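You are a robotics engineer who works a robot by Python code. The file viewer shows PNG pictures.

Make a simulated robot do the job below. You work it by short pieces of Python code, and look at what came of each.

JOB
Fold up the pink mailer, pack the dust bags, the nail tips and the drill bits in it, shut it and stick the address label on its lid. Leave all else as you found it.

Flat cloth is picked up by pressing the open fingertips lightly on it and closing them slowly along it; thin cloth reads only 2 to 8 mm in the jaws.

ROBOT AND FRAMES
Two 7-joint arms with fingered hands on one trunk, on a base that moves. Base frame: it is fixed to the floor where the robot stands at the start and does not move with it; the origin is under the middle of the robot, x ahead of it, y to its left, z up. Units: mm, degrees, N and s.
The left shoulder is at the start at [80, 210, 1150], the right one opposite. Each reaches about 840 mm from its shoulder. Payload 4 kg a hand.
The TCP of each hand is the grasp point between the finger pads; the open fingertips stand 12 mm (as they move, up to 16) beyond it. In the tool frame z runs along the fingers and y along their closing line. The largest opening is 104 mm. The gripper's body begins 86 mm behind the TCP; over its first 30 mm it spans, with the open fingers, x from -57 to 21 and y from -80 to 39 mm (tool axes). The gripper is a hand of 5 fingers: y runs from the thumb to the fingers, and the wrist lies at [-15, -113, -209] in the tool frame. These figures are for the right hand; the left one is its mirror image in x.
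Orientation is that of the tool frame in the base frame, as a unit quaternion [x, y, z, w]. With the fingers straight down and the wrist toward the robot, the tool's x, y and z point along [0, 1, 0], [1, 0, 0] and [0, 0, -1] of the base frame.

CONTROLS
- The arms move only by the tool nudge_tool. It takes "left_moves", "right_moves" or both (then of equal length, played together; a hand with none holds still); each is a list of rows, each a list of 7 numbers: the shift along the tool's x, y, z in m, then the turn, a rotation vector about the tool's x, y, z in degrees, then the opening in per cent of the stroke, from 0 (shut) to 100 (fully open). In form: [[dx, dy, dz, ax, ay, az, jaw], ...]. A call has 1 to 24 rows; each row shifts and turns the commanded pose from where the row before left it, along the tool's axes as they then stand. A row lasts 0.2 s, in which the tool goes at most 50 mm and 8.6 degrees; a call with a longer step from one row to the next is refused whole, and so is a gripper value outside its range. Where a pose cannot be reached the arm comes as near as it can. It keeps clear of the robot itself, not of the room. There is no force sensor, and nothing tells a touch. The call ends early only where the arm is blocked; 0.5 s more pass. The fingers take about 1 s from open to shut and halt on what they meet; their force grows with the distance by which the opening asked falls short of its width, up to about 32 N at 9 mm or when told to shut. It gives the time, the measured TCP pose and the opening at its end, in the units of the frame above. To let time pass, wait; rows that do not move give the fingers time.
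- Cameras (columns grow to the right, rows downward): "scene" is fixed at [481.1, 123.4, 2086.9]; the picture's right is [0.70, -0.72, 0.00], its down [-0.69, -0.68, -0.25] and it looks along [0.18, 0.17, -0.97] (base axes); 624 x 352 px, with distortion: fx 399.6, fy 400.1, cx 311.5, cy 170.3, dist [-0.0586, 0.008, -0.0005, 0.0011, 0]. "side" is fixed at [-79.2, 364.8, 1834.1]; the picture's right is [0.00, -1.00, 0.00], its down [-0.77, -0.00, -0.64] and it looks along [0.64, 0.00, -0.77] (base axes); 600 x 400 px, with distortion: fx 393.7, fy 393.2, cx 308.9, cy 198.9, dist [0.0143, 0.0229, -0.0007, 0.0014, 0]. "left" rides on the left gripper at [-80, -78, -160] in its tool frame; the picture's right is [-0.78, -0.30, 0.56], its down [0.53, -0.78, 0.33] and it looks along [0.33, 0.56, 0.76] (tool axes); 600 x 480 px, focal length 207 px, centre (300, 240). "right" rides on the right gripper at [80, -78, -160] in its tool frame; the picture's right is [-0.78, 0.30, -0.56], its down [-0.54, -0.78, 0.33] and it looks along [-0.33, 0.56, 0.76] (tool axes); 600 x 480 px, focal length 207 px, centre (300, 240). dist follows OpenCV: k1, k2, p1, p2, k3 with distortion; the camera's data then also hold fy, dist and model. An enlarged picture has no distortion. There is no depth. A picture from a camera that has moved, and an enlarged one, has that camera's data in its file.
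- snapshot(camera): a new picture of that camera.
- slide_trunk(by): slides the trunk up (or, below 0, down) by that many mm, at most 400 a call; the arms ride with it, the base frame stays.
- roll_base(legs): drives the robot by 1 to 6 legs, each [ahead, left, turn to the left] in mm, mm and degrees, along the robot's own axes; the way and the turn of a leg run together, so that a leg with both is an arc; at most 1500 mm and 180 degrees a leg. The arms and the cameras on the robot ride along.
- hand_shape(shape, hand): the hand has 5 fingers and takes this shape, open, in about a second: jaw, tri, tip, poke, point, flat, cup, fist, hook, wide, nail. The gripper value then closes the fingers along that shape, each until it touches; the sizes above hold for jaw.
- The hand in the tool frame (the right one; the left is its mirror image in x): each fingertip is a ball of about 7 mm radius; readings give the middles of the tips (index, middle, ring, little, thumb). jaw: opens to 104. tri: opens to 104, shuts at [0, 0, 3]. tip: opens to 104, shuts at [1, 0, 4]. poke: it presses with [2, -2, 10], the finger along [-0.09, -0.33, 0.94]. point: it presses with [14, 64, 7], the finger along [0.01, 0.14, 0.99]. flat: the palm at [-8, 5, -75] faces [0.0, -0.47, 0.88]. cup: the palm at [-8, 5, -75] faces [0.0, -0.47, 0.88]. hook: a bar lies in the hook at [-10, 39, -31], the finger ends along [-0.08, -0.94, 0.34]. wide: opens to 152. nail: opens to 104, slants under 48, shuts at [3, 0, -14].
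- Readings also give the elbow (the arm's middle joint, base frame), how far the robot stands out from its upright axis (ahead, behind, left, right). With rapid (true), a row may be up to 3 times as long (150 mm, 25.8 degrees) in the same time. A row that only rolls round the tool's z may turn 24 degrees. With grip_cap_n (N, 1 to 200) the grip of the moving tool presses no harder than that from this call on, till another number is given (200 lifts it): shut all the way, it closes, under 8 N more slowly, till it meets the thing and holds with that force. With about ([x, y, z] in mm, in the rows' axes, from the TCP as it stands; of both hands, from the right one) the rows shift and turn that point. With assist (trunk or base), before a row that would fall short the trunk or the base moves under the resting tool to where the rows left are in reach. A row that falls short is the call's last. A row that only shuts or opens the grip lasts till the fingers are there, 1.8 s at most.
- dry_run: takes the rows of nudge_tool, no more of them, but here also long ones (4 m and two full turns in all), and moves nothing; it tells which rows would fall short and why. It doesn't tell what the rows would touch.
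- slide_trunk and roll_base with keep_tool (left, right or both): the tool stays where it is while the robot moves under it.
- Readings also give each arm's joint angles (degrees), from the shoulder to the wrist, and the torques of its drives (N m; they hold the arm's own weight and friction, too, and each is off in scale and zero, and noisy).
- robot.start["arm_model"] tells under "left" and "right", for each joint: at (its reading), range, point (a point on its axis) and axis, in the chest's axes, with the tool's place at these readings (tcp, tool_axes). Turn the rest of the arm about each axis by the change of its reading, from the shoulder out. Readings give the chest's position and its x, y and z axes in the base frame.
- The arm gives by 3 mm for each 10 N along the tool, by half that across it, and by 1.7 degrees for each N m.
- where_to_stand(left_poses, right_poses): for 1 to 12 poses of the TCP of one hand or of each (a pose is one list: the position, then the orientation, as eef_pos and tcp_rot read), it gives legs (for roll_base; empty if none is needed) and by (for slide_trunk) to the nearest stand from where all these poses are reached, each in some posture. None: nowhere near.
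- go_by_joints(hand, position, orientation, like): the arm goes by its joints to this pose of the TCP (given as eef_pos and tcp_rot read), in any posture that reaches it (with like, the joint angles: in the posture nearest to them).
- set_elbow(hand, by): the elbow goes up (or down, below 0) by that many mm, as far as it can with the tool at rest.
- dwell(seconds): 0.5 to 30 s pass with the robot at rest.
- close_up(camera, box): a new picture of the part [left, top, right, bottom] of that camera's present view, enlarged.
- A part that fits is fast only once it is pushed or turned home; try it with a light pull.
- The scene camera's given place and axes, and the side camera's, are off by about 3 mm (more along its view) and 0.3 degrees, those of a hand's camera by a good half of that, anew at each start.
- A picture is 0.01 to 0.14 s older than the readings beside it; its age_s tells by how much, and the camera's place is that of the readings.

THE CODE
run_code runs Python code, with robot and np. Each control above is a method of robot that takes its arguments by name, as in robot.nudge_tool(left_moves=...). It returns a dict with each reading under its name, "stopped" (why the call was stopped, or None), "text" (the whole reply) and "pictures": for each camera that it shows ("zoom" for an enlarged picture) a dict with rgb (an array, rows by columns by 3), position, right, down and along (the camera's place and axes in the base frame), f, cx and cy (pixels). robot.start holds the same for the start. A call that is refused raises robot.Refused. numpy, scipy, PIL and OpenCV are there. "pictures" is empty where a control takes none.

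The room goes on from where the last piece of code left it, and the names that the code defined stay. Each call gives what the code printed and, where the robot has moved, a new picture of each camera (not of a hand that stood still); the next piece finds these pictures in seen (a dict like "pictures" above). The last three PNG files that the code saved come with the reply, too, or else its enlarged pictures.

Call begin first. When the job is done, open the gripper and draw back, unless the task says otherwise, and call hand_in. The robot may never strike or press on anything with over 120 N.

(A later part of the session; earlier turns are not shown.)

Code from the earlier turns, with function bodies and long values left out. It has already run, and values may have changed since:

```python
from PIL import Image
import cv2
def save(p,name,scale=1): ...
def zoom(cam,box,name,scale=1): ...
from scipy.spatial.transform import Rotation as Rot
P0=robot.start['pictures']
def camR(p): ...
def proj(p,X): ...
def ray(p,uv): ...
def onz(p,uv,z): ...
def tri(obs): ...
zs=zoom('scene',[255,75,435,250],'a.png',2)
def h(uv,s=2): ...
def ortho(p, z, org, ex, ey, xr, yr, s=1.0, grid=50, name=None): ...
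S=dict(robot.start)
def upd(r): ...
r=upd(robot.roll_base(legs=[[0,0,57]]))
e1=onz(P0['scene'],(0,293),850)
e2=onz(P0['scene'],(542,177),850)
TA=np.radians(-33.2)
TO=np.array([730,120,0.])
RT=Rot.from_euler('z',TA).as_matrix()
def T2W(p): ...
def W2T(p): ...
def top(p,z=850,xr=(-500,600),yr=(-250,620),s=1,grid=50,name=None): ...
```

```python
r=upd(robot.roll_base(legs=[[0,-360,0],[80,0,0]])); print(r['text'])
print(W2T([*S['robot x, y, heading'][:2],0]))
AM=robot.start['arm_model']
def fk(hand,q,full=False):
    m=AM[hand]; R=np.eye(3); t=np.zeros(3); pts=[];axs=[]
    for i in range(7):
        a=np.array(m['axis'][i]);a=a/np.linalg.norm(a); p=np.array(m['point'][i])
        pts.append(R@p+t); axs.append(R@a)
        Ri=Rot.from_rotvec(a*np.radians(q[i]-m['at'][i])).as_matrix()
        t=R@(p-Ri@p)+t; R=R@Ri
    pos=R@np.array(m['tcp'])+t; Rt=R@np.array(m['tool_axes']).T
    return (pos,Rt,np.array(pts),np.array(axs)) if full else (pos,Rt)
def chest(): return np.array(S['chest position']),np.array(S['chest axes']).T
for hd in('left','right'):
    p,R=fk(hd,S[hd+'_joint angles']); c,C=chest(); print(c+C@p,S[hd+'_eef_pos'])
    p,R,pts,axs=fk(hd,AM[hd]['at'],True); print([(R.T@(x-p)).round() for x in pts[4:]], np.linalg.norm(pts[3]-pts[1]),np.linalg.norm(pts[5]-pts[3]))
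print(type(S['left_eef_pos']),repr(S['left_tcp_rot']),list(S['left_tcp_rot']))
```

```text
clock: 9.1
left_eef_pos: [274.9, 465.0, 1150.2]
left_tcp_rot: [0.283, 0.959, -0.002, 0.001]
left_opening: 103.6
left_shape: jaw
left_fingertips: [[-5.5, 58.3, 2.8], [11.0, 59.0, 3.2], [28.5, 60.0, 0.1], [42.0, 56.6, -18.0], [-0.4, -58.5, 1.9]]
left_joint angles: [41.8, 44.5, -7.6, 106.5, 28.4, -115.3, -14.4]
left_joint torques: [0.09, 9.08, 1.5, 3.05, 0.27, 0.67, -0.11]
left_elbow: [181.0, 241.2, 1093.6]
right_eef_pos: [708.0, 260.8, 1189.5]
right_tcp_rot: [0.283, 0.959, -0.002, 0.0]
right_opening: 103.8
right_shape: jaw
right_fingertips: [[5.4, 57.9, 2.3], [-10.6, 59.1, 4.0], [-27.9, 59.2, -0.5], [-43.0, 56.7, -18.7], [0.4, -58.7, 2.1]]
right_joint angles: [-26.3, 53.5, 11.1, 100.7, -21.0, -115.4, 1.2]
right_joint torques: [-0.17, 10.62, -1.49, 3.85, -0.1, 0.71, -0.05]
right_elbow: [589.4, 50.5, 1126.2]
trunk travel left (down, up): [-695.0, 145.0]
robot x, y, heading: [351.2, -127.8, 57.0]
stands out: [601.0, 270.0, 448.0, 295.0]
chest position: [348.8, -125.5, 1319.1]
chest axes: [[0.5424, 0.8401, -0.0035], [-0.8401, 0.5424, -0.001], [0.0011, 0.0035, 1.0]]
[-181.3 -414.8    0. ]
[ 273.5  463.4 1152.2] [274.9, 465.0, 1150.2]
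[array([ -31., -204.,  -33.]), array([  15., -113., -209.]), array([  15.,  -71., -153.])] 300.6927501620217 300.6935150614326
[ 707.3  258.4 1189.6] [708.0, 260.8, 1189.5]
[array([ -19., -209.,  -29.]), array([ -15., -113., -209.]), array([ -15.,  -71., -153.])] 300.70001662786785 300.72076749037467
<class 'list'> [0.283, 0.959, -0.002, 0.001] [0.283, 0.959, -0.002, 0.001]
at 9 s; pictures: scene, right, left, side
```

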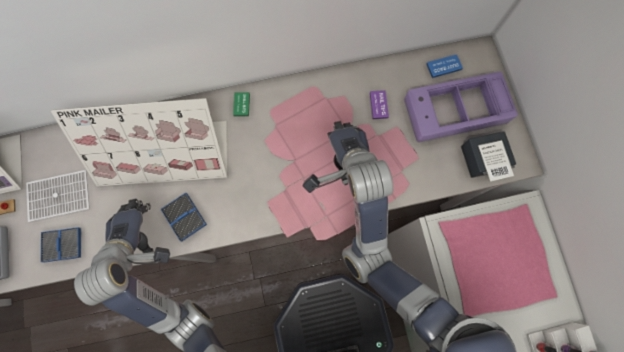

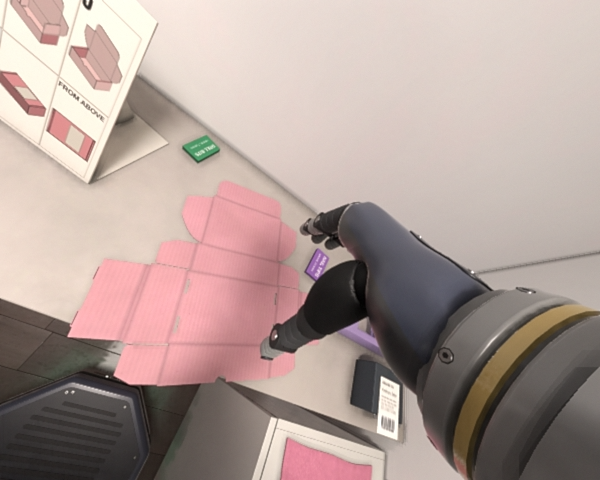

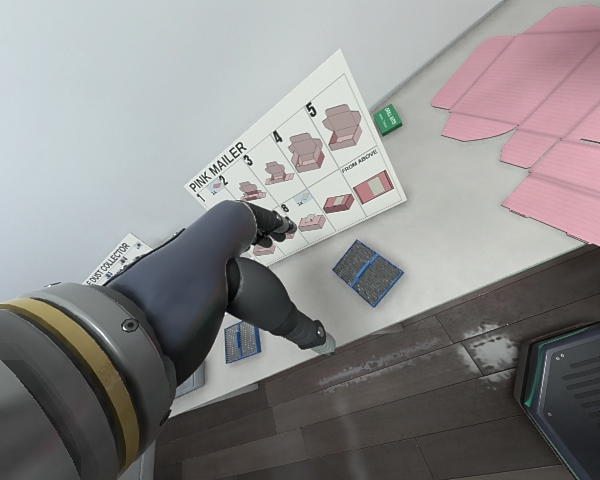

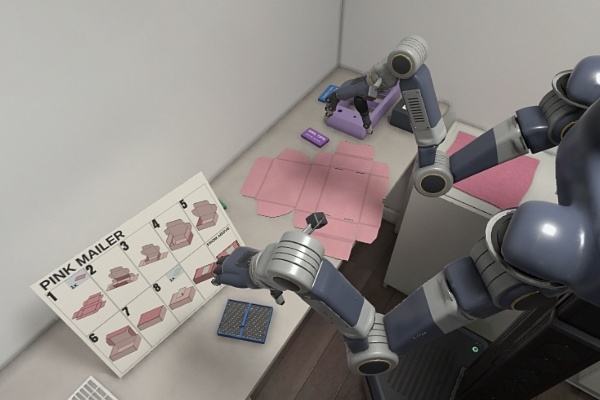

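```python
from scipy.spatial.transform import Slerp
R0=np.array([[-1,0,0],[0,1,0],[0,0,-1.]])
def Rz(a): return Rot.from_euler('z',a,degrees=True).as_matrix()
def Rx(a): return Rot.from_euler('x',a,degrees=True).as_matrix()
def Ry(a): return Rot.from_euler('y',a,degrees=True).as_matrix()
def ori(yaw=0,pitch=0,roll=0): return Rz(yaw)@Rx(pitch)@Ry(roll)@R0
def meas(hd): return W2T(S[hd+'_eef_pos']), RT.T@Rot.from_quat(S[hd+'_tcp_rot']).as_matrix()
CMD={hd:list(meas(hd))+[100.] for hd in('left','right')}
def resync(hd=None):
    for x in ([hd] if hd else ['left','right']):
        CMD[x][0],CMD[x][1]=meas(x)
def ang(Ra,Rb): return np.degrees(Rot.from_matrix(Ra.T@Rb).magnitude())
def interp(start,wps,step,astep):
    out=[];p0,Ra,j0=start
    for w in wps:
        p1=np.array(w[0],float) if w[0] is not None else p0; Rb=w[1] if len(w)>1 and w[1] is not None else Ra; j1=w[2] if len(w)>2 and w[2] is not None else j0
        n=max(1,int(np.ceil(np.linalg.norm(p1-p0)/step-1e-6)),int(np.ceil(ang(Ra,Rb)/astep-1e-6)))
        if len(w)>3: n=max(n,w[3])
        rv=Rot.from_matrix(Ra.T@Rb).as_rotvec()
        for i in range(1,n+1):
            t=i/n; out.append((p0+(p1-p0)*t,Ra@Rot.from_rotvec(rv*t).as_matrix(),j0+(j1-j0)*t))
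        p0,Ra,j0=p1,Rb,j1
    return out
def torows(start,seq):
    rows=[];p0,Ra,_=start
    for p,R,j in seq:
        d=Ra.T@(p-p0)/1000; rv=np.degrees(Rot.from_matrix(Ra.T@R).as_rotvec())
        rows.append([float(x) for x in (*d,*rv,min(100,max(0,j)))]); p0,Ra=p,R
    return rows
LAST={}
def rep(hd):
    p,R=meas(hd); print(f" {hd}: at {p} err {p-CMD[hd][0]} aerr {ang(R,CMD[hd][1]):.1f} open {S[hd+'_opening']} q {S[hd+'_joint angles']}")
def play(L=None,Rr=None,quiet=False,**kw):
    seqs={k:v for k,v in(('left',L),('right',Rr)) if v}
    n=max(len(v) for v in seqs.values())
    for k in seqs: seqs[k]=list(seqs[k])+[seqs[k][-1]]*(n-len(seqs[k]))
    ok=True
    for i in range(0,n,24):
        args={k+'_moves':torows(CMD[k],v[i:i+24]) for k,v in seqs.items()}
        r=upd(robot.nudge_tool(**args,**kw)); LAST['r']=r
        for k,v in seqs.items(): CMD[k]=list(v[i:i+24][-1])
        if r['stopped']:
            for k in seqs: rep(k); resync(k)
            ok=False;break
    if not quiet:
        for k in seqs: rep(k)
    return ok
def mv(hd,wps,step=40,astep=8,**kw):
    seq=interp(CMD[hd],wps,step,astep)
    return play(**{('L' if hd=='left' else 'Rr'):seq},**kw)
def mv2(lw,rw,step=40,astep=8,**kw):
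    return play(interp(CMD['left'],lw,step,astep),interp(CMD['right'],rw,step,astep),**kw)
def shape(hd,s):
    upd(robot.hand_shape(shape=s,hand=hd)); CMD[hd][2]=100.; print(hd,s,S[hd+'_fingertips'])
def tips(hd):
    p,R=meas(hd); return p+np.array(S[hd+'_fingertips'])@R.T
mv('right',[([-120,60,1200],ori(0,0,0)),([-200,100,1200],ori(0,50,0)),([-200,100,1250],Rz(0)@Ry(80)@ori(0,37,0))])
print(LAST['r']['text']); print(LAST['r']['pictures'].keys())
```

```text
right: at [-198.6   97.7 1249.4] err [ 1.4 -2.3 -0.6] aerr 0.0 open 103.8 q [-59.7, 17.0, 33.8, 121.5, -16.4, -47.7, 82.5]
clock: 14.2
left_eef_pos: [274.0, 464.5, 1150.0]
left_tcp_rot: [0.283, 0.959, -0.001, 0.0]
left_opening: 103.6
left_shape: jaw
left_fingertips: [[-5.5, 58.3, 2.8], [11.0, 59.0, 3.2], [28.5, 60.0, 0.1], [42.0, 56.6, -18.0], [-0.4, -58.5, 1.9]]
left_joint angles: [41.7, 44.4, -7.7, 106.3, 28.3, -115.1, -14.4]
left_joint torques: [-0.34, 9.69, 1.32, 2.84, 0.21, 0.75, -0.09]
left_elbow: [181.4, 244.3, 1090.9]
right_eef_pos: [617.3, 310.5, 1249.4]
right_tcp_rot: [0.403, 0.638, 0.407, -0.515]
right_opening: 103.8
right_shape: jaw
right_fingertips: [[5.4, 57.9, 2.3], [-10.6, 59.1, 4.0], [-27.9, 59.2, -0.5], [-43.0, 56.7, -18.7], [0.4, -58.7, 2.1]]
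right_joint angles: [-59.7, 17.0, 33.8, 121.5, -16.4, -47.7, 82.5]
right_joint torques: [-0.15, 4.76, -1.36, 5.92, -0.08, 1.17, -0.16]
right_elbow: [526.2, -114.2, 1026.5]
right joints allow a turn about the tool's z of: [120.0, -30.0]
trunk travel left (down, up): [-695.0, 145.0]
robot x, y, heading: [351.0, -128.0, 57.0]
stands out: [575.0, 270.0, 448.0, 297.0]
chest position: [348.6, -127.1, 1319.7]
chest axes: [[0.5423, 0.8402, -0.002], [-0.8402, 0.5423, -0.001], [0.0002, 0.0023, 1.0]]
dict_keys([])
at 14 s; pictures: scene, right, side
```

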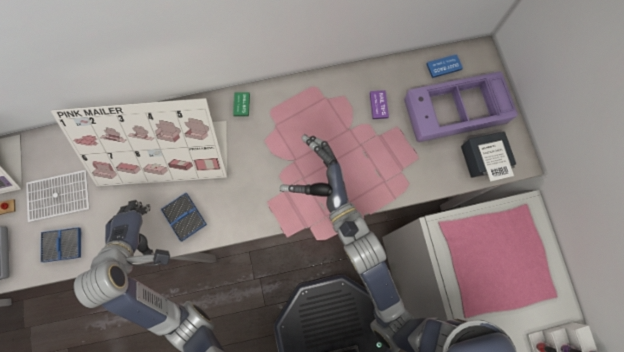

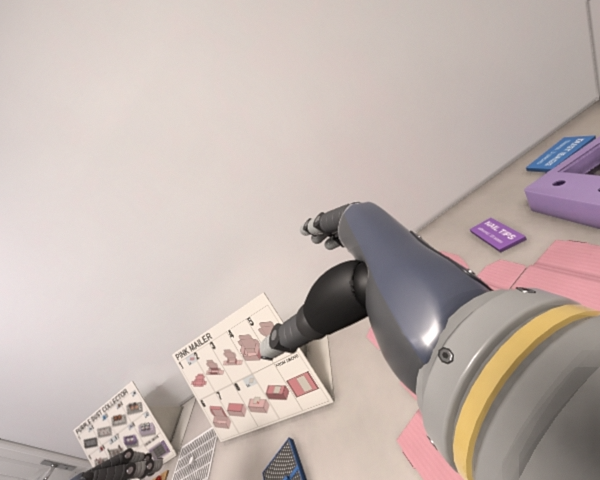

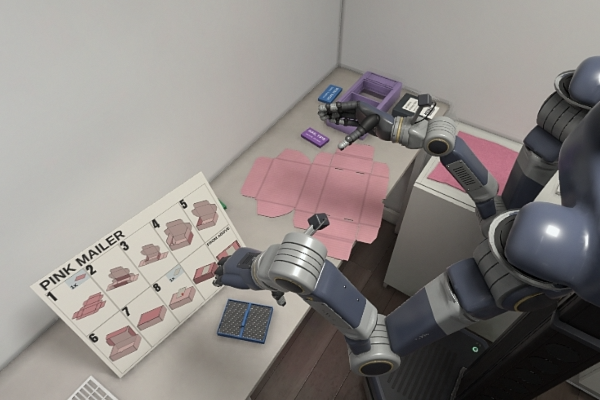

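```python
def plane(p,org,ex,ey,xr,yr,s=2,grid=20):
    # org,ex,ey in T frame
    im=ortho3(p,T2W(org),RT@np.array(ex,float),RT@np.array(ey,float),xr,yr,s,grid); return im
def ortho3(p,org,ex,ey,xr,yr,s,grid): return ortho(p,org[2],org,ex,ey,xr,yr,s,grid)
def cam_zoom(cam,ptT,half):
    base=BASE[cam] if cam in BASE else robot.snapshot(camera=cam)['pictures'][cam]
    uv=proj(base,T2W(ptT))[0]; H,Wd=base['rgb'].shape[:2]
    hy=half; hx=half*Wd/H
    b=[max(0,uv[0]-hx),max(0,uv[1]-hy),min(Wd,uv[0]+hx),min(H,uv[1]+hy)]
    return robot.close_up(camera=cam,box=[int(round(x)) for x in b])['pictures']['zoom']
BASE={'scene':P0['scene'],'side':P0['side']}
camT=W2T(P0['scene']['position']); print(camT,W2T(P0['side']['position']))
pp=np.array([-200,100,1250.]); x=camT-pp; x/=np.linalg.norm(x)
Rc=CMD['right'][1]; z=Rc[:,2]-x*(x@Rc[:,2]); z/=np.linalg.norm(z); Rn=np.array([x,np.cross(z,x),z]).T
mv('right',[(pp,Rn)])
def prof(label):
    p,R=meas('right'); zc=cam_zoom('scene',p+R@[0,0,-50],60)
    im=plane(zc,p,R[:,1],-R[:,2],(-110,130),(-30,170),1.7,20)
    cv2.putText(im,label,(200,40),0,0.8,(0,0,0),2); return im
ims=[prof('jaw100')]
for j in (50,15,0):
    mv('right',[(None,None,j,1),(None,None,j,3)],quiet=True); ims.append(prof('jaw%d'%j)); print(j,S['right_opening'],S['right_fingertips'])
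for s in('poke','point','flat','hook','tip'):
    shape('right',s); ims.append(prof(s))
def sheet(ims,n,name):
    ims=list(ims)
    H=max(i.shape[0] for i in ims);Wd=max(i.shape[1] for i in ims)
    ims=[np.pad(i,((0,H-i.shape[0]),(0,Wd-i.shape[1]),(0,0))) for i in ims]
    while len(ims)%n: ims.append(np.zeros_like(ims[0]))
    Image.fromarray(np.vstack([np.hstack(ims[i:i+n]) for i in range(0,len(ims),n)]).astype(np.uint8)).save(name)
sheet(ims,3,'a.png')
```

```text
[-210.1 -133.4 2086.9] [-811.2 -238.2 1834.1]
 right: at [-198.8   97.7 1249.8] err [ 1.2 -2.3 -0.2] aerr 0.4 open 103.8 q [-62.1, 6.5, 38.0, 113.5, -18.7, -14.2, 97.5]
50 51.0 [[5.7, 32.9, 3.7], [-11.1, 33.2, 1.8], [-26.9, 33.3, 0.0], [-41.8, 34.4, -12.5], [-1.1, -33.9, 3.0]]
15 15.0 [[5.8, 15.1, 4.4], [-11.0, 15.1, 3.5], [-26.6, 15.1, -0.3], [-43.6, 17.3, -11.7], [0.9, -14.5, 3.9]]
0 0.0 [[7.3, 4.9, 5.0], [-9.8, 1.5, 3.3], [-26.7, 3.1, 1.6], [-42.7, 5.8, -11.9], [0.1, 1.0, 1.2]]
right poke [[1.5, 4.0, 3.8], [-9.2, -4.2, -42.4], [-25.2, -8.1, -49.7], [-37.2, -8.3, -57.7], [10.6, 1.9, -37.6]]
right point [[14.2, 62.0, -0.2], [-9.8, -7.2, -55.0], [-25.5, -11.3, -58.3], [-37.2, -9.9, -62.4], [18.8, 31.6, -26.8]]
right flat [[12.4, 96.1, -23.7], [-10.2, 99.1, -12.7], [-32.6, 87.6, -15.4], [-55.1, 67.0, -28.9], [42.4, 56.1, -47.7]]
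right hook [[7.8, 34.6, -15.1], [-10.4, 41.4, -7.7], [-28.9, 32.9, -15.3], [-47.3, 25.2, -27.8], [48.0, 51.0, -42.8]]
right tip [[0.9, 57.9, 3.4], [-9.3, -2.4, -42.6], [-25.1, -6.2, -53.9], [-38.1, -8.1, -57.7], [4.7, -56.2, 2.9]]
at 27 s; pictures: scene, right, side, a.png
```

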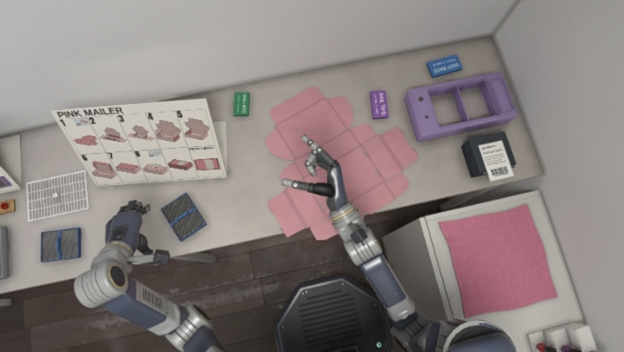

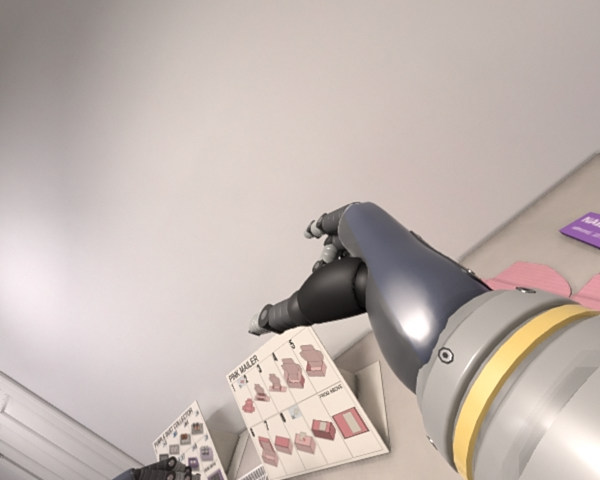

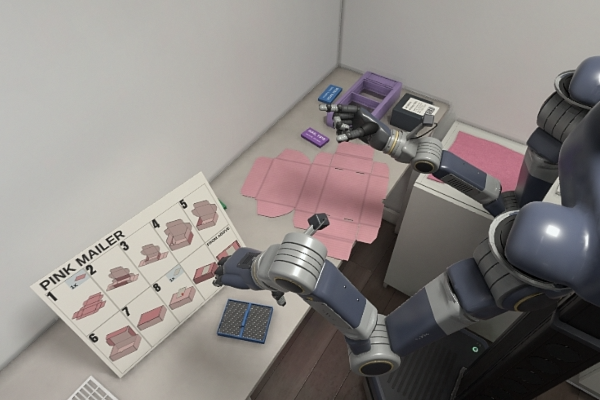

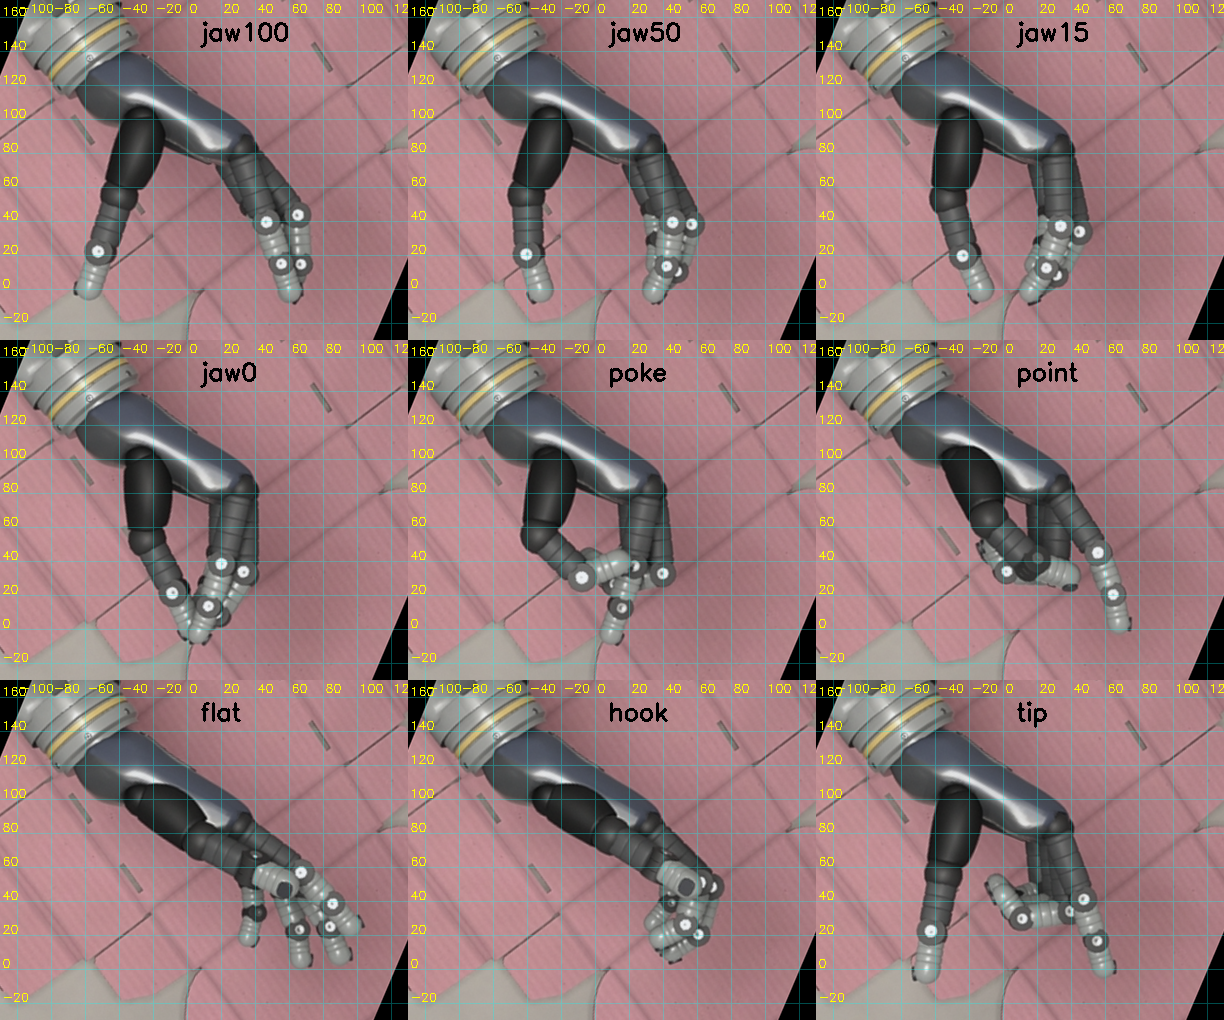

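```python
ims=[]
mv('right',[(None,None,0,1),(None,None,0,3)],quiet=True); ims.append(prof('tip0')); print(S['right_fingertips'])
shape('right','nail')
for j in (100,45,20,0):
    mv('right',[(None,None,j,1),(None,None,j,3)],quiet=True); ims.append(prof('nail%d'%j)); print(j,S['right_opening'],S['right_fingertips'])
shape('right','wide'); ims.append(prof('wide'))
shape('right','jaw')
sheet(ims,3,'a.png')
for i in range(8):
    mv('right',[([-200,100,1250+(i%2)*5],)],quiet=True); p,R=meas('right'); pf,_=fk('right',S['right_joint angles']); c,C=chest()
    print(p-CMD['right'][0], W2T(c+C@pf)-CMD['right'][0], meas('left')[0]-CMD['left'][0], W2T(c))
```

```text
[[1.7, 3.4, 3.4], [-8.8, -4.7, -46.8], [-24.8, -7.6, -55.0], [-36.4, -7.9, -62.5], [0.0, -16.0, 3.0]]
right nail [[-0.6, 53.6, 4.3], [-8.8, -4.7, -46.8], [-24.8, -7.6, -55.0], [-36.4, -7.9, -62.5], [-0.7, -57.5, 3.1]]
100 96.0 [[1.0, 55.8, 3.2], [-8.8, -4.7, -46.8], [-24.8, -7.6, -55.0], [-36.4, -7.9, -62.5], [0.6, -60.3, 2.3]]
45 47.2 [[0.7, 30.4, -14.5], [-8.8, -4.7, -46.8], [-24.8, -7.6, -55.0], [-36.4, -7.9, -62.5], [1.4, -30.6, -14.9]]
20 21.2 [[1.6, 18.0, -13.5], [-8.8, -4.7, -46.8], [-24.8, -7.6, -55.0], [-35.5, -7.9, -61.1], [2.1, -17.9, -14.7]]
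0 0.1 [[3.7, 3.6, -14.0], [-8.5, -4.3, -53.1], [-24.2, -7.0, -60.2], [-35.9, -6.9, -67.1], [1.7, -6.6, -15.1]]
right wide [[5.0, 76.6, -10.7], [-10.5, 80.7, -11.1], [-28.0, 77.8, -12.9], [-45.2, 65.8, -27.2], [-1.7, -79.9, -12.5]]
right jaw [[5.6, 61.5, 1.9], [-10.6, 60.9, 2.9], [-26.8, 62.2, -1.1], [-42.6, 59.0, -19.8], [0.7, -59.3, 1.7]]
[ 1.  -1.   0.7] [ 2.6 -3.1  1.6] [-0.5 -0.9 -0.2] [-183.7 -415.6 1319.7]
[ 0.5 -1.6  0.2] [ 2.4 -3.9  1.6] [-0.4 -0.9 -0.2] [-183.6 -415.6 1319.7]
[ 1.7 -1.4  0.6] [ 2.5 -3.9  2.1] [-0.3 -0.9 -0.2] [-183.6 -415.7 1319.7]
[ 0.1 -1.4  0.1] [ 2.6 -3.2  1.5] [-0.6 -0.9 -0.3] [-183.8 -415.6 1319.7]
[ 1.1 -1.  -0.4] [ 2.7 -3.7  1. ] [-0.4 -0.9 -0.2] [-183.6 -415.7 1319.7]
[ 2.3 -1.7  1.1] [ 2.7 -3.7  1.6] [-0.6 -0.9 -0.3] [-183.8 -415.6 1319.7]
[ 1.5 -1.  -0.7] [ 2.3 -3.   1.6] [-0.5 -0.9 -0.2] [-183.7 -415.6 1319.7]
[ 0.9 -0.6  1.1] [ 2.8 -3.2  1.5] [-0.6 -0.9 -0.2] [-183.8 -415.7 1319.7]
at 47 s; pictures: scene, right, side, a.png
```

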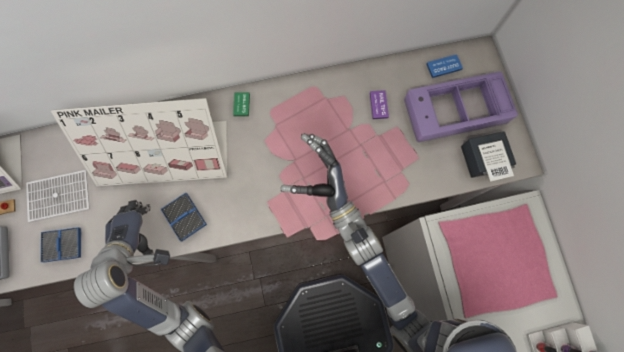

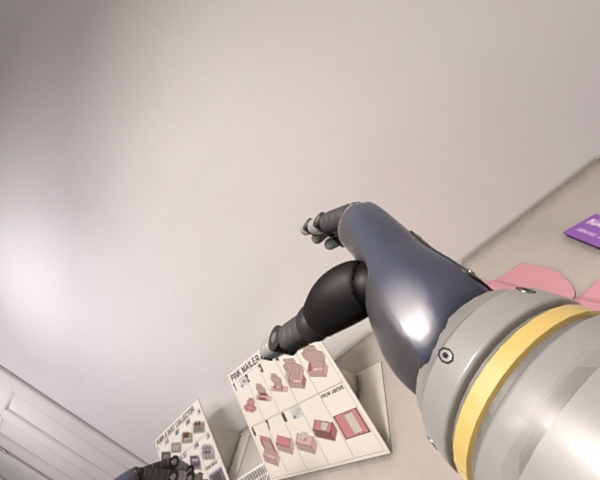

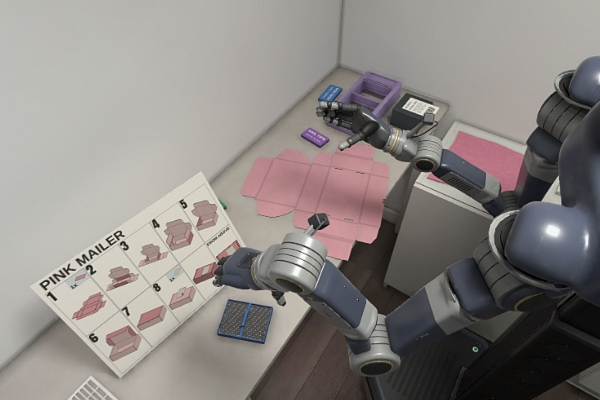

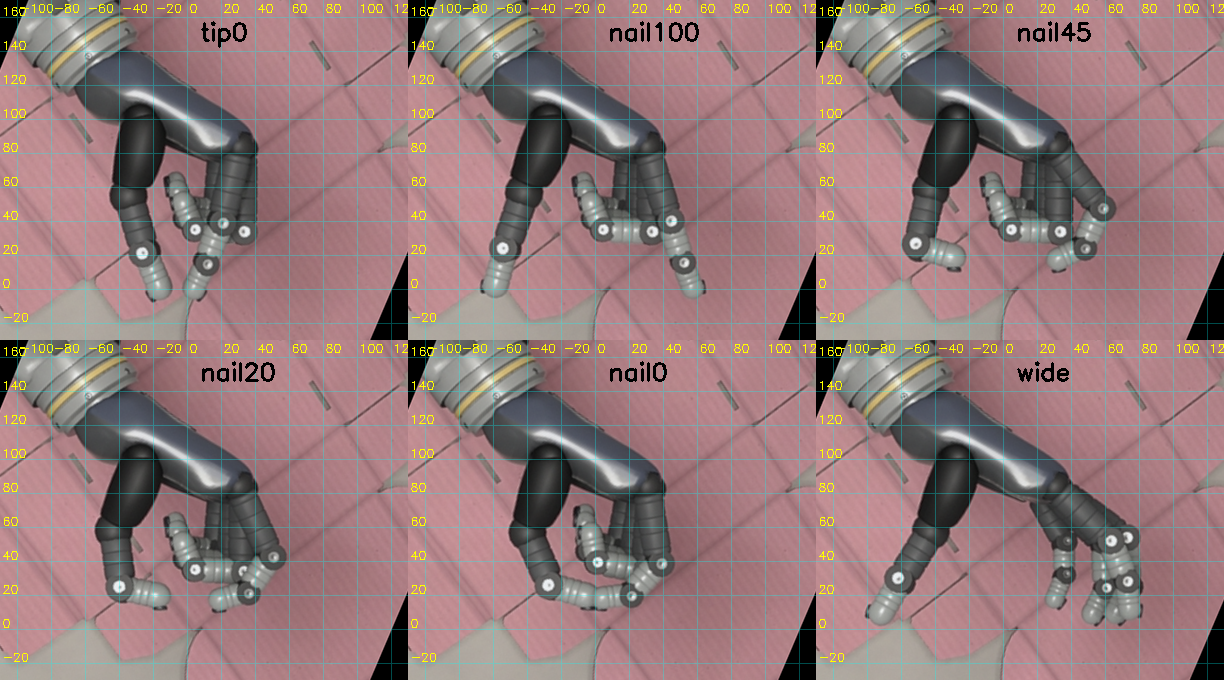

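```python
CMD['right'][0]=CMD['right'][0]+np.array([1.1,-1.3,0.3]); CMD['left'][0]=CMD['left'][0]+np.array([-0.4,-0.7,-0.2])
mv('right',[([-100,0,1200],ori(0,45,0)),([180,-40,1120],ori(0,25,0))])
A_,B_,C_,D_=[W2T(onz(zs,h(pts[k][0]),852)) for k in 'ABCD']
cen=(A_+B_+C_+D_)/4; ex=(D_-A_+C_-B_); th=np.degrees(np.arctan2(ex[1],ex[0])); print(cen,th)
Rb=Rz(th)
def mosaic(cam,cen,Rb,xr,yr,s,nx,ny,half,grid=20):
    out=None
    for i in range(nx):
        for j in range(ny):
            cx=xr[0]+(i+.5)*(xr[1]-xr[0])/nx; cy=yr[0]+(j+.5)*(yr[1]-yr[0])/ny
            zc=cam_zoom(cam,cen+Rb@[cx,cy,0],half)
            im=plane(zc,cen,Rb[:,0],Rb[:,1],xr,yr,s,grid)
            if out is None: out=np.zeros_like(im)
            H,Wd=im.shape[:2]
            out[(ny-1-j)*H//ny:(ny-j)*H//ny,i*Wd//nx:(i+1)*Wd//nx]=im[(ny-1-j)*H//ny:(ny-j)*H//ny,i*Wd//nx:(i+1)*Wd//nx]
    return out
im=mosaic('scene',cen,Rb,(-260,260),(-150,350),3,4,4,34,0); MOS=im
Image.fromarray(im).save('a.png')
```

```text
right: at [ -73.1   -2.9 1193.4] err [-253.1   37.1   73.4] aerr 18.4 open 98.5 q [-60.3, -3.6, 21.3, 144.4, -41.3, -70.0, 26.1]
Traceback (most recent call last):
  File "code13", line 4, in <module>
    A_,B_,C_,D_=[W2T(onz(zs,h(pts[k][0]),852)) for k in 'ABCD']
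                              ~~~^^^
IndexError: only integers, slices (`:`), ellipsis (`...`), numpy.newaxis (`None`) and integer or boolean arrays are valid indices
at 50 s; pictures: scene, right, side
```

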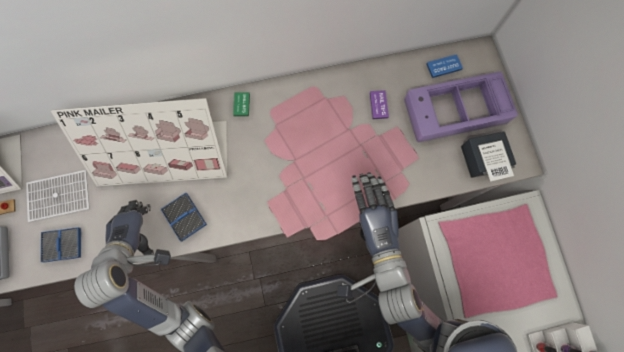

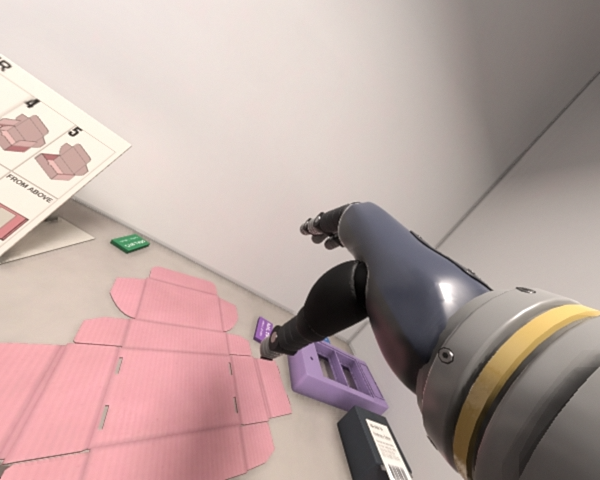

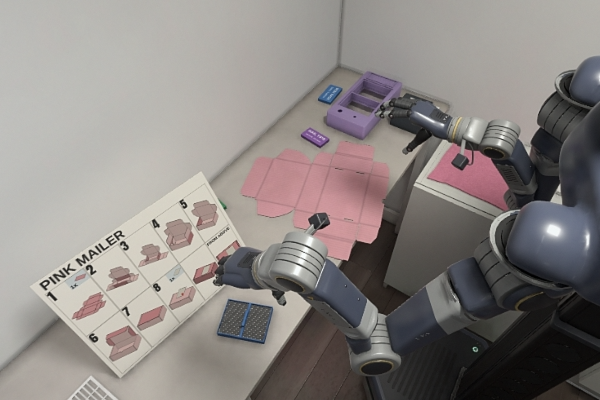

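```python
print(LAST['r']['text']); print([k for k in LAST['r']])
resync('right')
seq=interp(CMD['right'],[([180,-40,1120],ori(0,25,0))],40,8)
d=robot.dry_run(right_moves=torows(CMD['right'],seq)); print(d)
```

```text
clock: 50.1
left_eef_pos: [274.3, 464.5, 1150.0]
left_tcp_rot: [0.283, 0.959, -0.001, 0.0]
left_opening: 103.6
left_shape: jaw
left_fingertips: [[-5.5, 58.3, 2.8], [11.0, 59.0, 3.2], [28.5, 60.0, 0.1], [42.0, 56.6, -18.0], [-0.4, -58.5, 1.9]]
left_joint angles: [41.7, 44.4, -7.7, 106.2, 28.3, -115.0, -14.4]
left_joint torques: [-0.34, 9.63, 1.25, 2.74, 0.2, 0.79, -0.09]
left_elbow: [180.3, 243.6, 1092.8]
right_eef_pos: [667.2, 157.6, 1193.4]
right_tcp_rot: [0.265, 0.89, 0.355, 0.104]
right_opening: 98.5
right_shape: jaw
right_fingertips: [[5.4, 58.8, 2.9], [-11.4, 58.6, 4.0], [-27.5, 59.4, 0.2], [-43.4, 57.1, -19.0], [-0.2, -59.9, 1.7]]
right_joint angles: [-60.3, -3.6, 21.3, 144.4, -41.3, -70.0, 26.1]
right_joint torques: [-0.18, 1.06, -0.24, 5.05, -0.69, 1.02, -0.04]
right_elbow: [576.4, -211.4, 1021.9]
right hand out of reach, approached as far as the arm can: row 13 (row 13: the arm would meet the robot's body; short by 11.0 mm and 1.0 degrees)
right joints allow a turn about the tool's z of: [230.0, 0.0]
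trunk travel left (down, up): [-695.0, 145.0]
robot x, y, heading: [351.0, -128.0, 57.0]
stands out: [537.0, 270.0, 447.0, 312.0]
chest position: [348.7, -127.6, 1319.7]
chest axes: [[0.5423, 0.8402, -0.0018], [-0.8402, 0.5423, -0.0008], [0.0003, 0.0019, 1.0]]
['stopped', 'text', 'clock', 'left_eef_pos', 'left_tcp_rot', 'left_opening', 'left_shape', 'left_fingertips', 'left_joint angles', 'left_joint torques', 'left_elbow', 'right_eef_pos', 'right_tcp_rot', 'right_opening', 'right_shape', 'right_fingertips', 'right_joint angles', 'right_joint torques', 'right_elbow', 'right hand out of reach, approached as far as the arm can', "right joints allow a turn about the tool's z of", 'trunk travel left (down, up)', 'robot x, y, heading', 'stands out', 'chest position', 'chest axes', 'pictures']
{'stopped': None, 'text': "right hand would fall short: row 1, 2, 3, 4, 5, 6, 7 (row 1: the arm would meet the robot's body; short by 37.0 mm and 3.0 degrees; another posture of the arm reaches the last pose; with assist the robot looks for a place from which the rows are in reach)\nright fingertips at the last pose, as now bent (base frame): [[882.0, 37.0, 1141.0], [896.0, 28.0, 1141.0], [909.0, 17.0, 1144.0], [917.0, 0.0, 1161.0], [827.0, -57.0, 1092.0]]", 'right hand would fall short': "row 1, 2, 3, 4, 5, 6, 7 (row 1: the arm would meet the robot's body; short by 37.0 mm and 3.0 degrees; another posture of the arm reaches the last pose; with assist the robot looks for a place from which the rows are in reach)", 'right fingertips at the last pose, as now bent (base frame)': [[882.0, 37.0, 1141.0], [896.0, 28.0, 1141.0], [909.0, 17.0, 1144.0], [917.0, 0.0, 1161.0], [827.0, -57.0, 1092.0]], 'pictures': {}}
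at 50 s; pictures: scene, side
```

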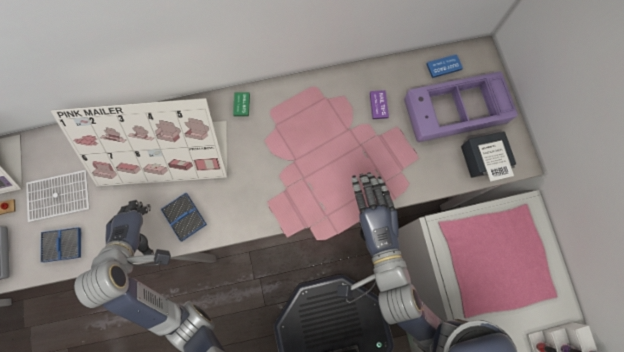

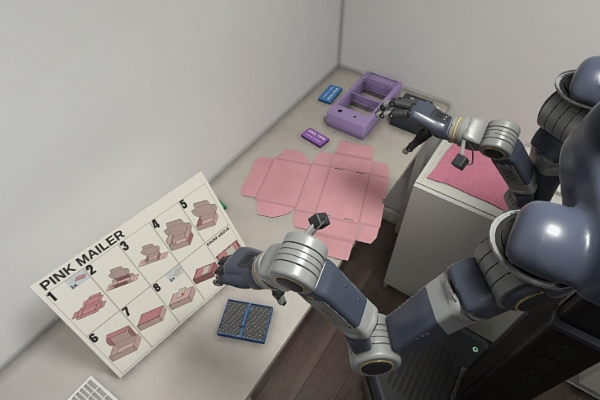

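```python
class Abort(Exception): pass
def dry(L=None,Rr=None,start=None):
    seqs={k:v for k,v in(('left',L),('right',Rr)) if v}
    n=max(len(v) for v in seqs.values())
    for k in seqs: seqs[k]=list(seqs[k])+[seqs[k][-1]]*(n-len(seqs[k]))
    idx=list(range(n)) if n<=24 else sorted(set(np.round(np.linspace(0,n-1,24)).astype(int)))
    d=robot.dry_run(**{k+'_moves':torows(CMD[k],[v[i] for i in idx]) for k,v in seqs.items()})
    return [k+': '+str(v) for k,v in d.items() if 'short' in k]
def play(L=None,Rr=None,quiet=False,check=True,**kw):
    seqs={k:v for k,v in(('left',L),('right',Rr)) if v}
    n=max(len(v) for v in seqs.values())
    for k in seqs: seqs[k]=list(seqs[k])+[seqs[k][-1]]*(n-len(seqs[k]))
    if check:
        b=dry(L,Rr)
        if b: raise Abort('dry run (%d rows): '%n+str(b))
    for i in range(0,n,24):
        args={k+'_moves':torows(CMD[k],v[i:i+24]) for k,v in seqs.items()}
        r=upd(robot.nudge_tool(**args,**kw)); LAST['r']=r
        for k,v in seqs.items(): CMD[k]=list(v[i:i+24][-1])
        bad=[k+': '+str(v) for k,v in r.items() if 'out of reach' in k or 'block' in k]
        if r['stopped'] or bad:
            for k in seqs: rep(k); resync(k)
            raise Abort(str(r['stopped'])+str(bad))
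        odd=[k+': '+str(v) for k,v in r.items() if k not in robot.start and 'joints allow' not in k]
        if odd: print('NOTE',odd)
    if not quiet:
        for k in seqs: rep(k)
    return True
mv('right',[([-60,100,1150],ori(0,20,0)),([220,80,1120],ori(0,10,0))])
PB={'A':(552,566),'B':(458,411),'C':(685,279),'D':(783,427)}
A_,B_,C_,D_=[W2T(onz(zs,h(PB[k]),852)) for k in 'ABCD']
cen=(A_+B_+C_+D_)/4; ex=(D_-A_+C_-B_); th=np.degrees(np.arctan2(ex[1],ex[0])); print(cen,th)
Rb=Rz(th)
def mosaic(cam,cen,Rb,xr,yr,s,nx,ny,half,grid=20):
    out=None
    for i in range(nx):
        for j in range(ny):
            cx=xr[0]+(i+.5)*(xr[1]-xr[0])/nx; cy=yr[0]+(j+.5)*(yr[1]-yr[0])/ny
            zc=cam_zoom(cam,cen+Rb@[cx,cy,0],half)
            im=plane(zc,cen,Rb[:,0],Rb[:,1],xr,yr,s,grid)
            if out is None: out=np.zeros_like(im)
            H,Wd=im.shape[:2]
            out[(ny-1-j)*H//ny:(ny-j)*H//ny,i*Wd//nx:(i+1)*Wd//nx]=im[(ny-1-j)*H//ny:(ny-j)*H//ny,i*Wd//nx:(i+1)*Wd//nx]
    return out
im=mosaic('scene',cen,Rb,(-260,260),(-150,350),3,4,4,34,0); MOS=im
Image.fromarray(im).save('a.png')
```

```text
right: at [ 217.8   77.9 1118.3] err [-2.2 -2.1 -1.7] aerr 0.2 open 98.5 q [2.7, 46.1, 47.6, 104.5, 2.1, -105.1, -48.7]
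[-47.5 119.9 852. ] 18.397589398481045
at 53 s; pictures: scene, right, side, a.png
```

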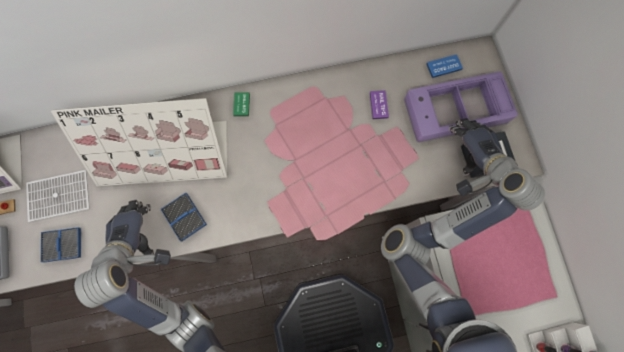

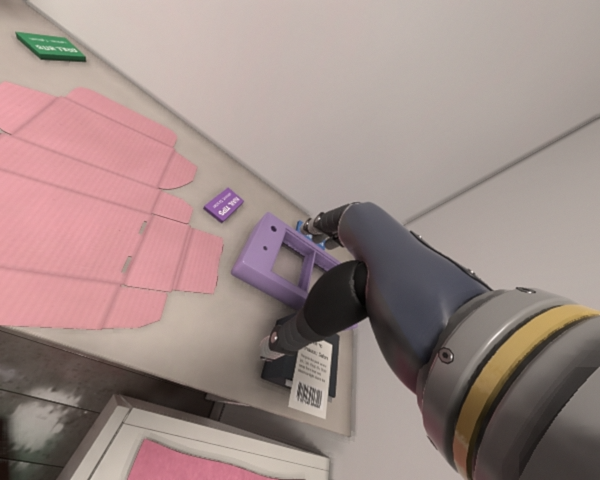

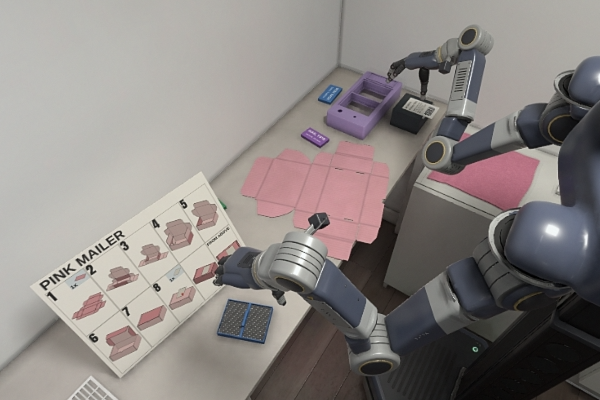

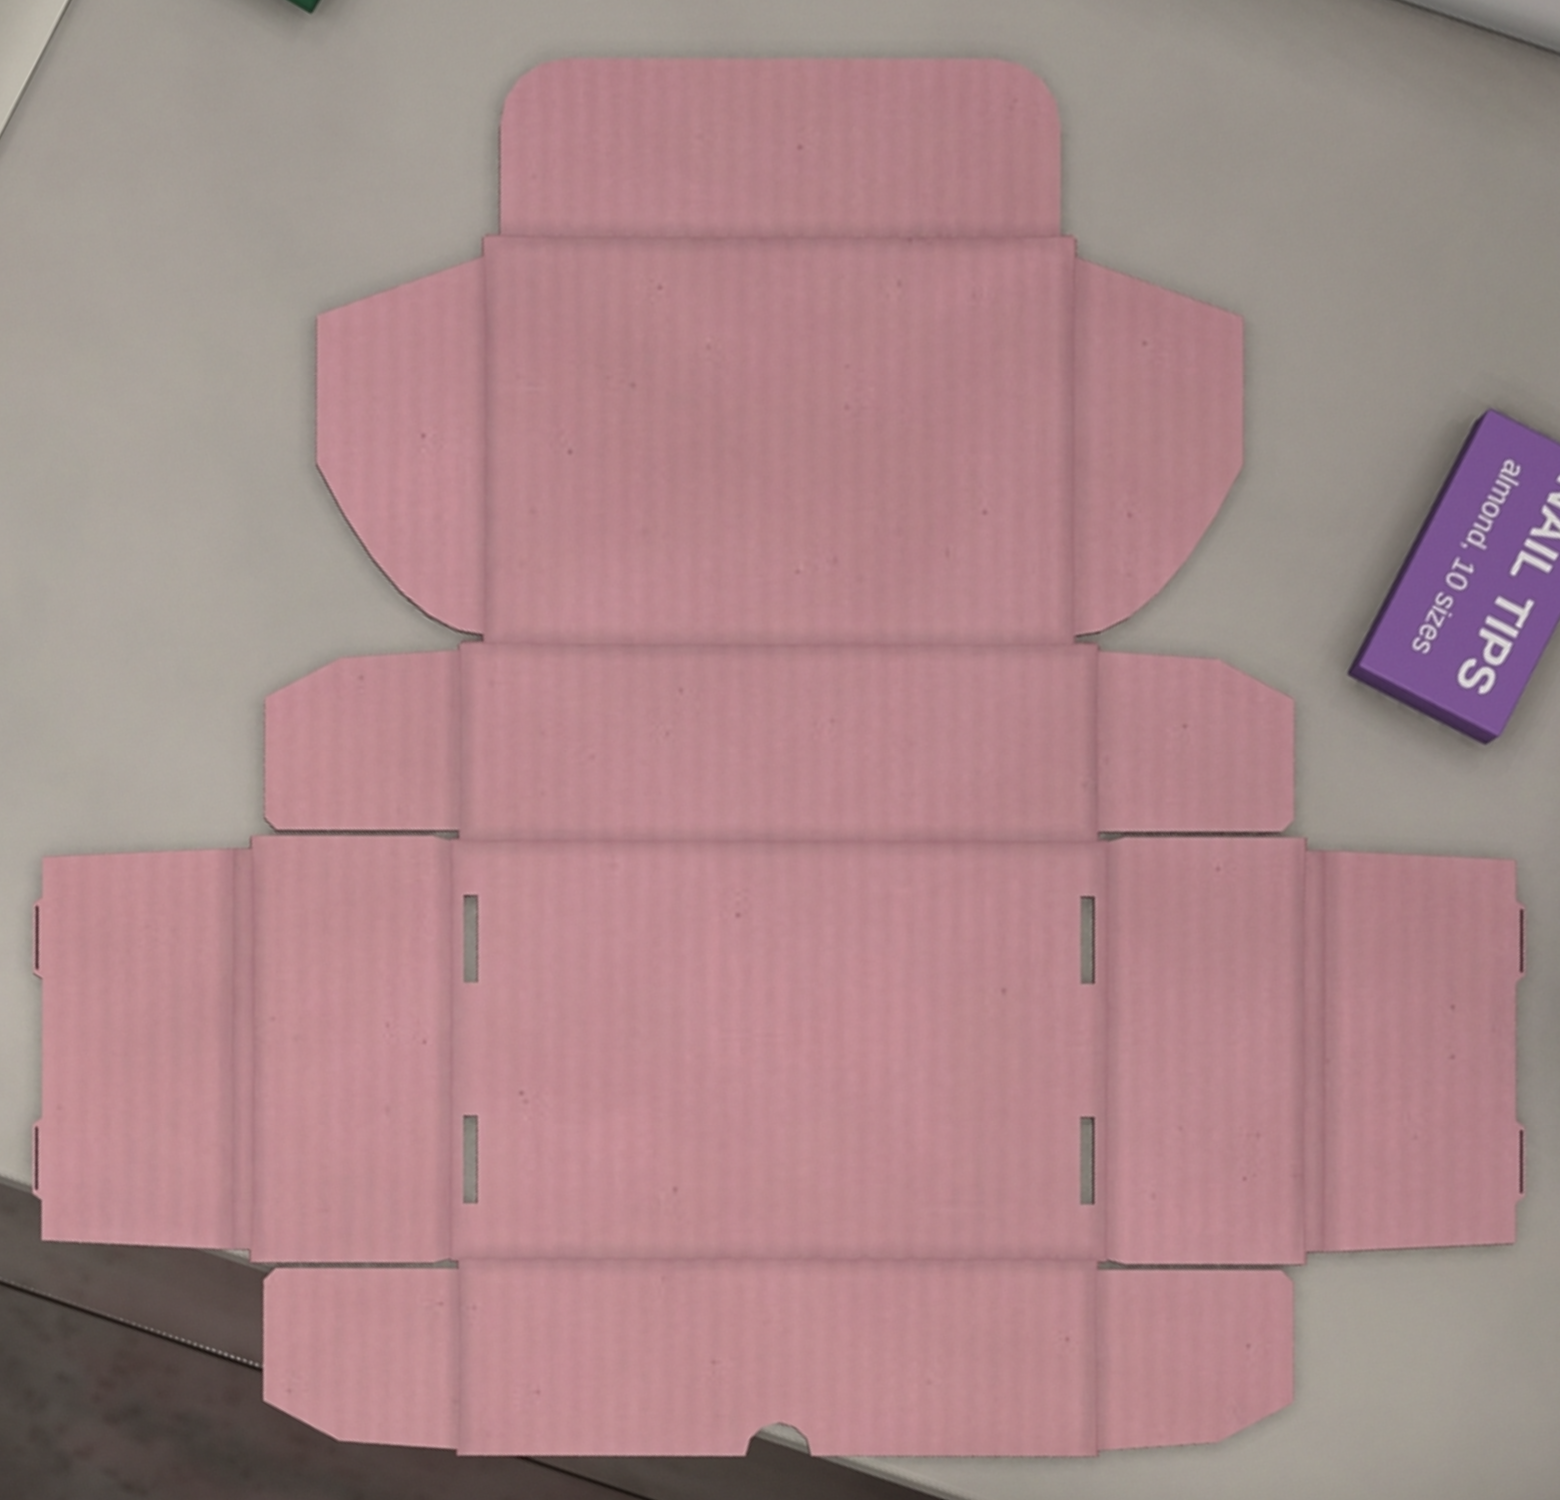

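```python
TH=2.5
def mir(P): return [(-x,y) for x,y in P][::-1]
earF=[(106.5,-73.3),(168,-73.3),(171.5,-77),(171.5,-117.3),(147,-130),(106.5,-133)]
earB=[(x,-y) for x,y in earF][::-1]
side=[(109,-71),(175.5,-71),(175.5,71),(109,71)]
spine=[(175.5,-67),(181.7,-66.7),(181.7,66.7),(175.5,67)]
inner=[(181.7,-66.7),(245.5,-64),(245.5,-50),(248.3,-48),(248.3,-26),(245.5,-24),(245.5,24),(248.3,26),(248.3,48),(245.5,50),(245.5,64),(181.7,66.7)]
dust=[(98.5,138.5),(106,139.3),(117,144.5),(128,154.5),(138,167),(147,181),(154.2,195),(154.2,244.5),(98.5,264)]
tuck=[(-93,271),(93,271)]+[(73+20*np.cos(a),310.5+20*np.sin(a)) for a in np.linspace(0,np.pi/2,5)]+[(-73+20*np.cos(a),310.5+20*np.sin(a)) for a in np.linspace(np.pi/2,np.pi,5)]
# name: (parent, point, axis (positive = folds up), polygon)
PAN={'base':(None,None,None,[(-109,-69.8),(109,-69.8),(109,69.8),(-109,69.8)]),
 'F':('base',(0,-69.8),(-1,0),[(-106.5,-69.8),(-106.5,-135),(-11,-135),(-8,-127),(0,-124),(8,-127),(11,-135),(106.5,-135),(106.5,-69.8)]),
 'B':('base',(0,69.8),(1,0),[(-106.5,69.8),(106.5,69.8),(106.5,135),(-106.5,135)]),
 'lid':('B',(0,135),(1,0),[(-98.5,135),(98.5,135),(98.5,271),(-98.5,271)]),
 'tuck':('lid',(0,271),(1,0),tuck)}
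for sd,sg in(('R',1),('L',-1)):
    m=(lambda P:P) if sg>0 else mir
    PAN['eF'+sd]=('F',(106.5*sg,0),(0,-sg),m(earF)); PAN['eB'+sd]=('B',(106.5*sg,0),(0,-sg),m(earB))
    PAN['s'+sd]=('base',(109*sg,0),(0,-sg),m(side)); PAN['p'+sd]=('s'+sd,(175.5*sg,0),(0,-sg),m(spine)); PAN['i'+sd]=('p'+sd,(181.7*sg,0),(0,-sg),m(inner))
    PAN['d'+sd]=('lid',(98.5*sg,0),(0,-sg),m(dust))
# state: x,y,z (mid-plane of base), yaw, rx, ry, crease angles
ST={'x':cen[0],'y':cen[1],'z':851.2,'yaw':th,'rx':0,'ry':0}; ST.update({k:0. for k in PAN if k!='base'})
def frames(st):
    Fm={'base':(Rz(st['yaw'])@Rx(st['rx'])@Ry(st['ry']),np.array([st['x'],st['y'],st['z']],float))}
    for k,(par,pt,ax,_) in PAN.items():
        if par is None: continue
        Rp,tp=Fm[par]; Rh=Rot.from_rotvec(np.array([*ax,0.])*np.radians(st[k])).as_matrix(); p=np.array([*pt,0.])
        Fm[k]=(Rp@Rh,Rp@(p-Rh@p)+tp)
    return Fm
def PP(k,x,y,z=0,st=None):
    R,t=frames(st or ST)[k]; return R@np.array([x,y,z],float)+t
def T2Wn(X): return np.atleast_2d(X)@RT.T+TO
def polys(st,z=0):
    Fm=frames(st); return {k:np.array([(x,y,z) for x,y in v[3]])@Fm[k][0].T+Fm[k][1] for k,v in PAN.items()}
views=[('scene',robot.snapshot(camera='scene')['pictures']['scene'],None)]
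def grab(hd):
    p=robot.snapshot(camera=hd)['pictures'][hd]; views.append((hd,p,None)); return p
grab('right')
for w in [([120,150,1080],ori(0,0,0)),([60,200,1030],ori(15,-10,0)),([150,120,1020],ori(30,10,10)),([40,120,1100],ori(-15,-10,0))]:
    mv('right',[w]); grab('right')
mv('right',[([220,80,1120],ori(0,10,0))])
for w in [([-330,120,1100],ori(0,0,0)),([-230,150,1080],ori(0,0,0)),([-180,200,1030],ori(-15,-10,0)),([-250,120,1020],ori(-30,10,-10)),([-150,120,1100],ori(15,-10,0))]:
    mv('left',[w]); grab('left')
mv('left',[([-420,40,1120],ori(0,10,0))])
sheet([v[1]['rgb'][::2,::2] for v in views[1:]],5,'a.png')
```

```text
right: at [ 118.7  149.5 1079. ] err [-1.3 -0.5 -1. ] aerr 0.2 open 98.5 q [-11.4, 46.1, 40.2, 92.3, -11.8, -94.8, -31.9]
 right: at [  58.5  199.6 1027.9] err [-1.5 -0.4 -2.1] aerr 0.2 open 98.5 q [-10.2, 52.6, 34.4, 68.1, -12.6, -90.9, -35.8]
 right: at [ 148.9  118.2 1018.2] err [-1.1 -1.8 -1.8] aerr 0.2 open 98.5 q [4.8, 44.4, 49.8, 78.0, 16.2, -105.8, -68.1]
 right: at [  39.9  119.6 1099.2] err [-0.1 -0.4 -0.8] aerr 0.4 open 98.5 q [-23.2, 49.6, 34.8, 94.5, -30.7, -105.9, -8.9]
 right: at [ 218.2   78.6 1119.2] err [-1.8 -1.4 -0.8] aerr 0.2 open 98.5 q [2.2, 46.3, 48.3, 104.5, 1.6, -104.8, -49.2]
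 left: at [-328.   120.3 1101.3] err [2.  0.3 1.3] aerr 0.2 open 103.6 q [9.8, 40.0, -23.8, 102.2, 7.2, -102.5, 17.4]
 left: at [-230.   148.4 1079.1] err [ 0.  -1.6 -0.9] aerr 0.2 open 103.6 q [-2.4, 45.0, -28.5, 88.8, 2.8, -96.1, 30.1]
 left: at [-180.4  200.4 1030.1] err [-0.4  0.4  0.1] aerr 0.1 open 103.6 q [-8.5, 56.0, -26.5, 58.7, 15.5, -83.8, 16.0]
 left: at [-249.   120.5 1018.8] err [ 1.   0.5 -1.2] aerr 0.5 open 103.6 q [12.2, 25.6, -21.9, 95.3, 31.4, -75.5, -12.0]
 left: at [-148.3  119.1 1100.1] err [ 1.7 -0.9  0.1] aerr 0.3 open 103.6 q [-18.4, 56.6, -25.7, 74.5, 0.2, -110.5, 51.4]
 left: at [-418.7   38.6 1120.5] err [ 1.3 -1.4  0.5] aerr 0.4 open 103.6 q [27.3, 24.9, -19.7, 126.9, 12.6, -102.5, 2.4]
at 73 s; pictures: scene, left, side, a.png
```

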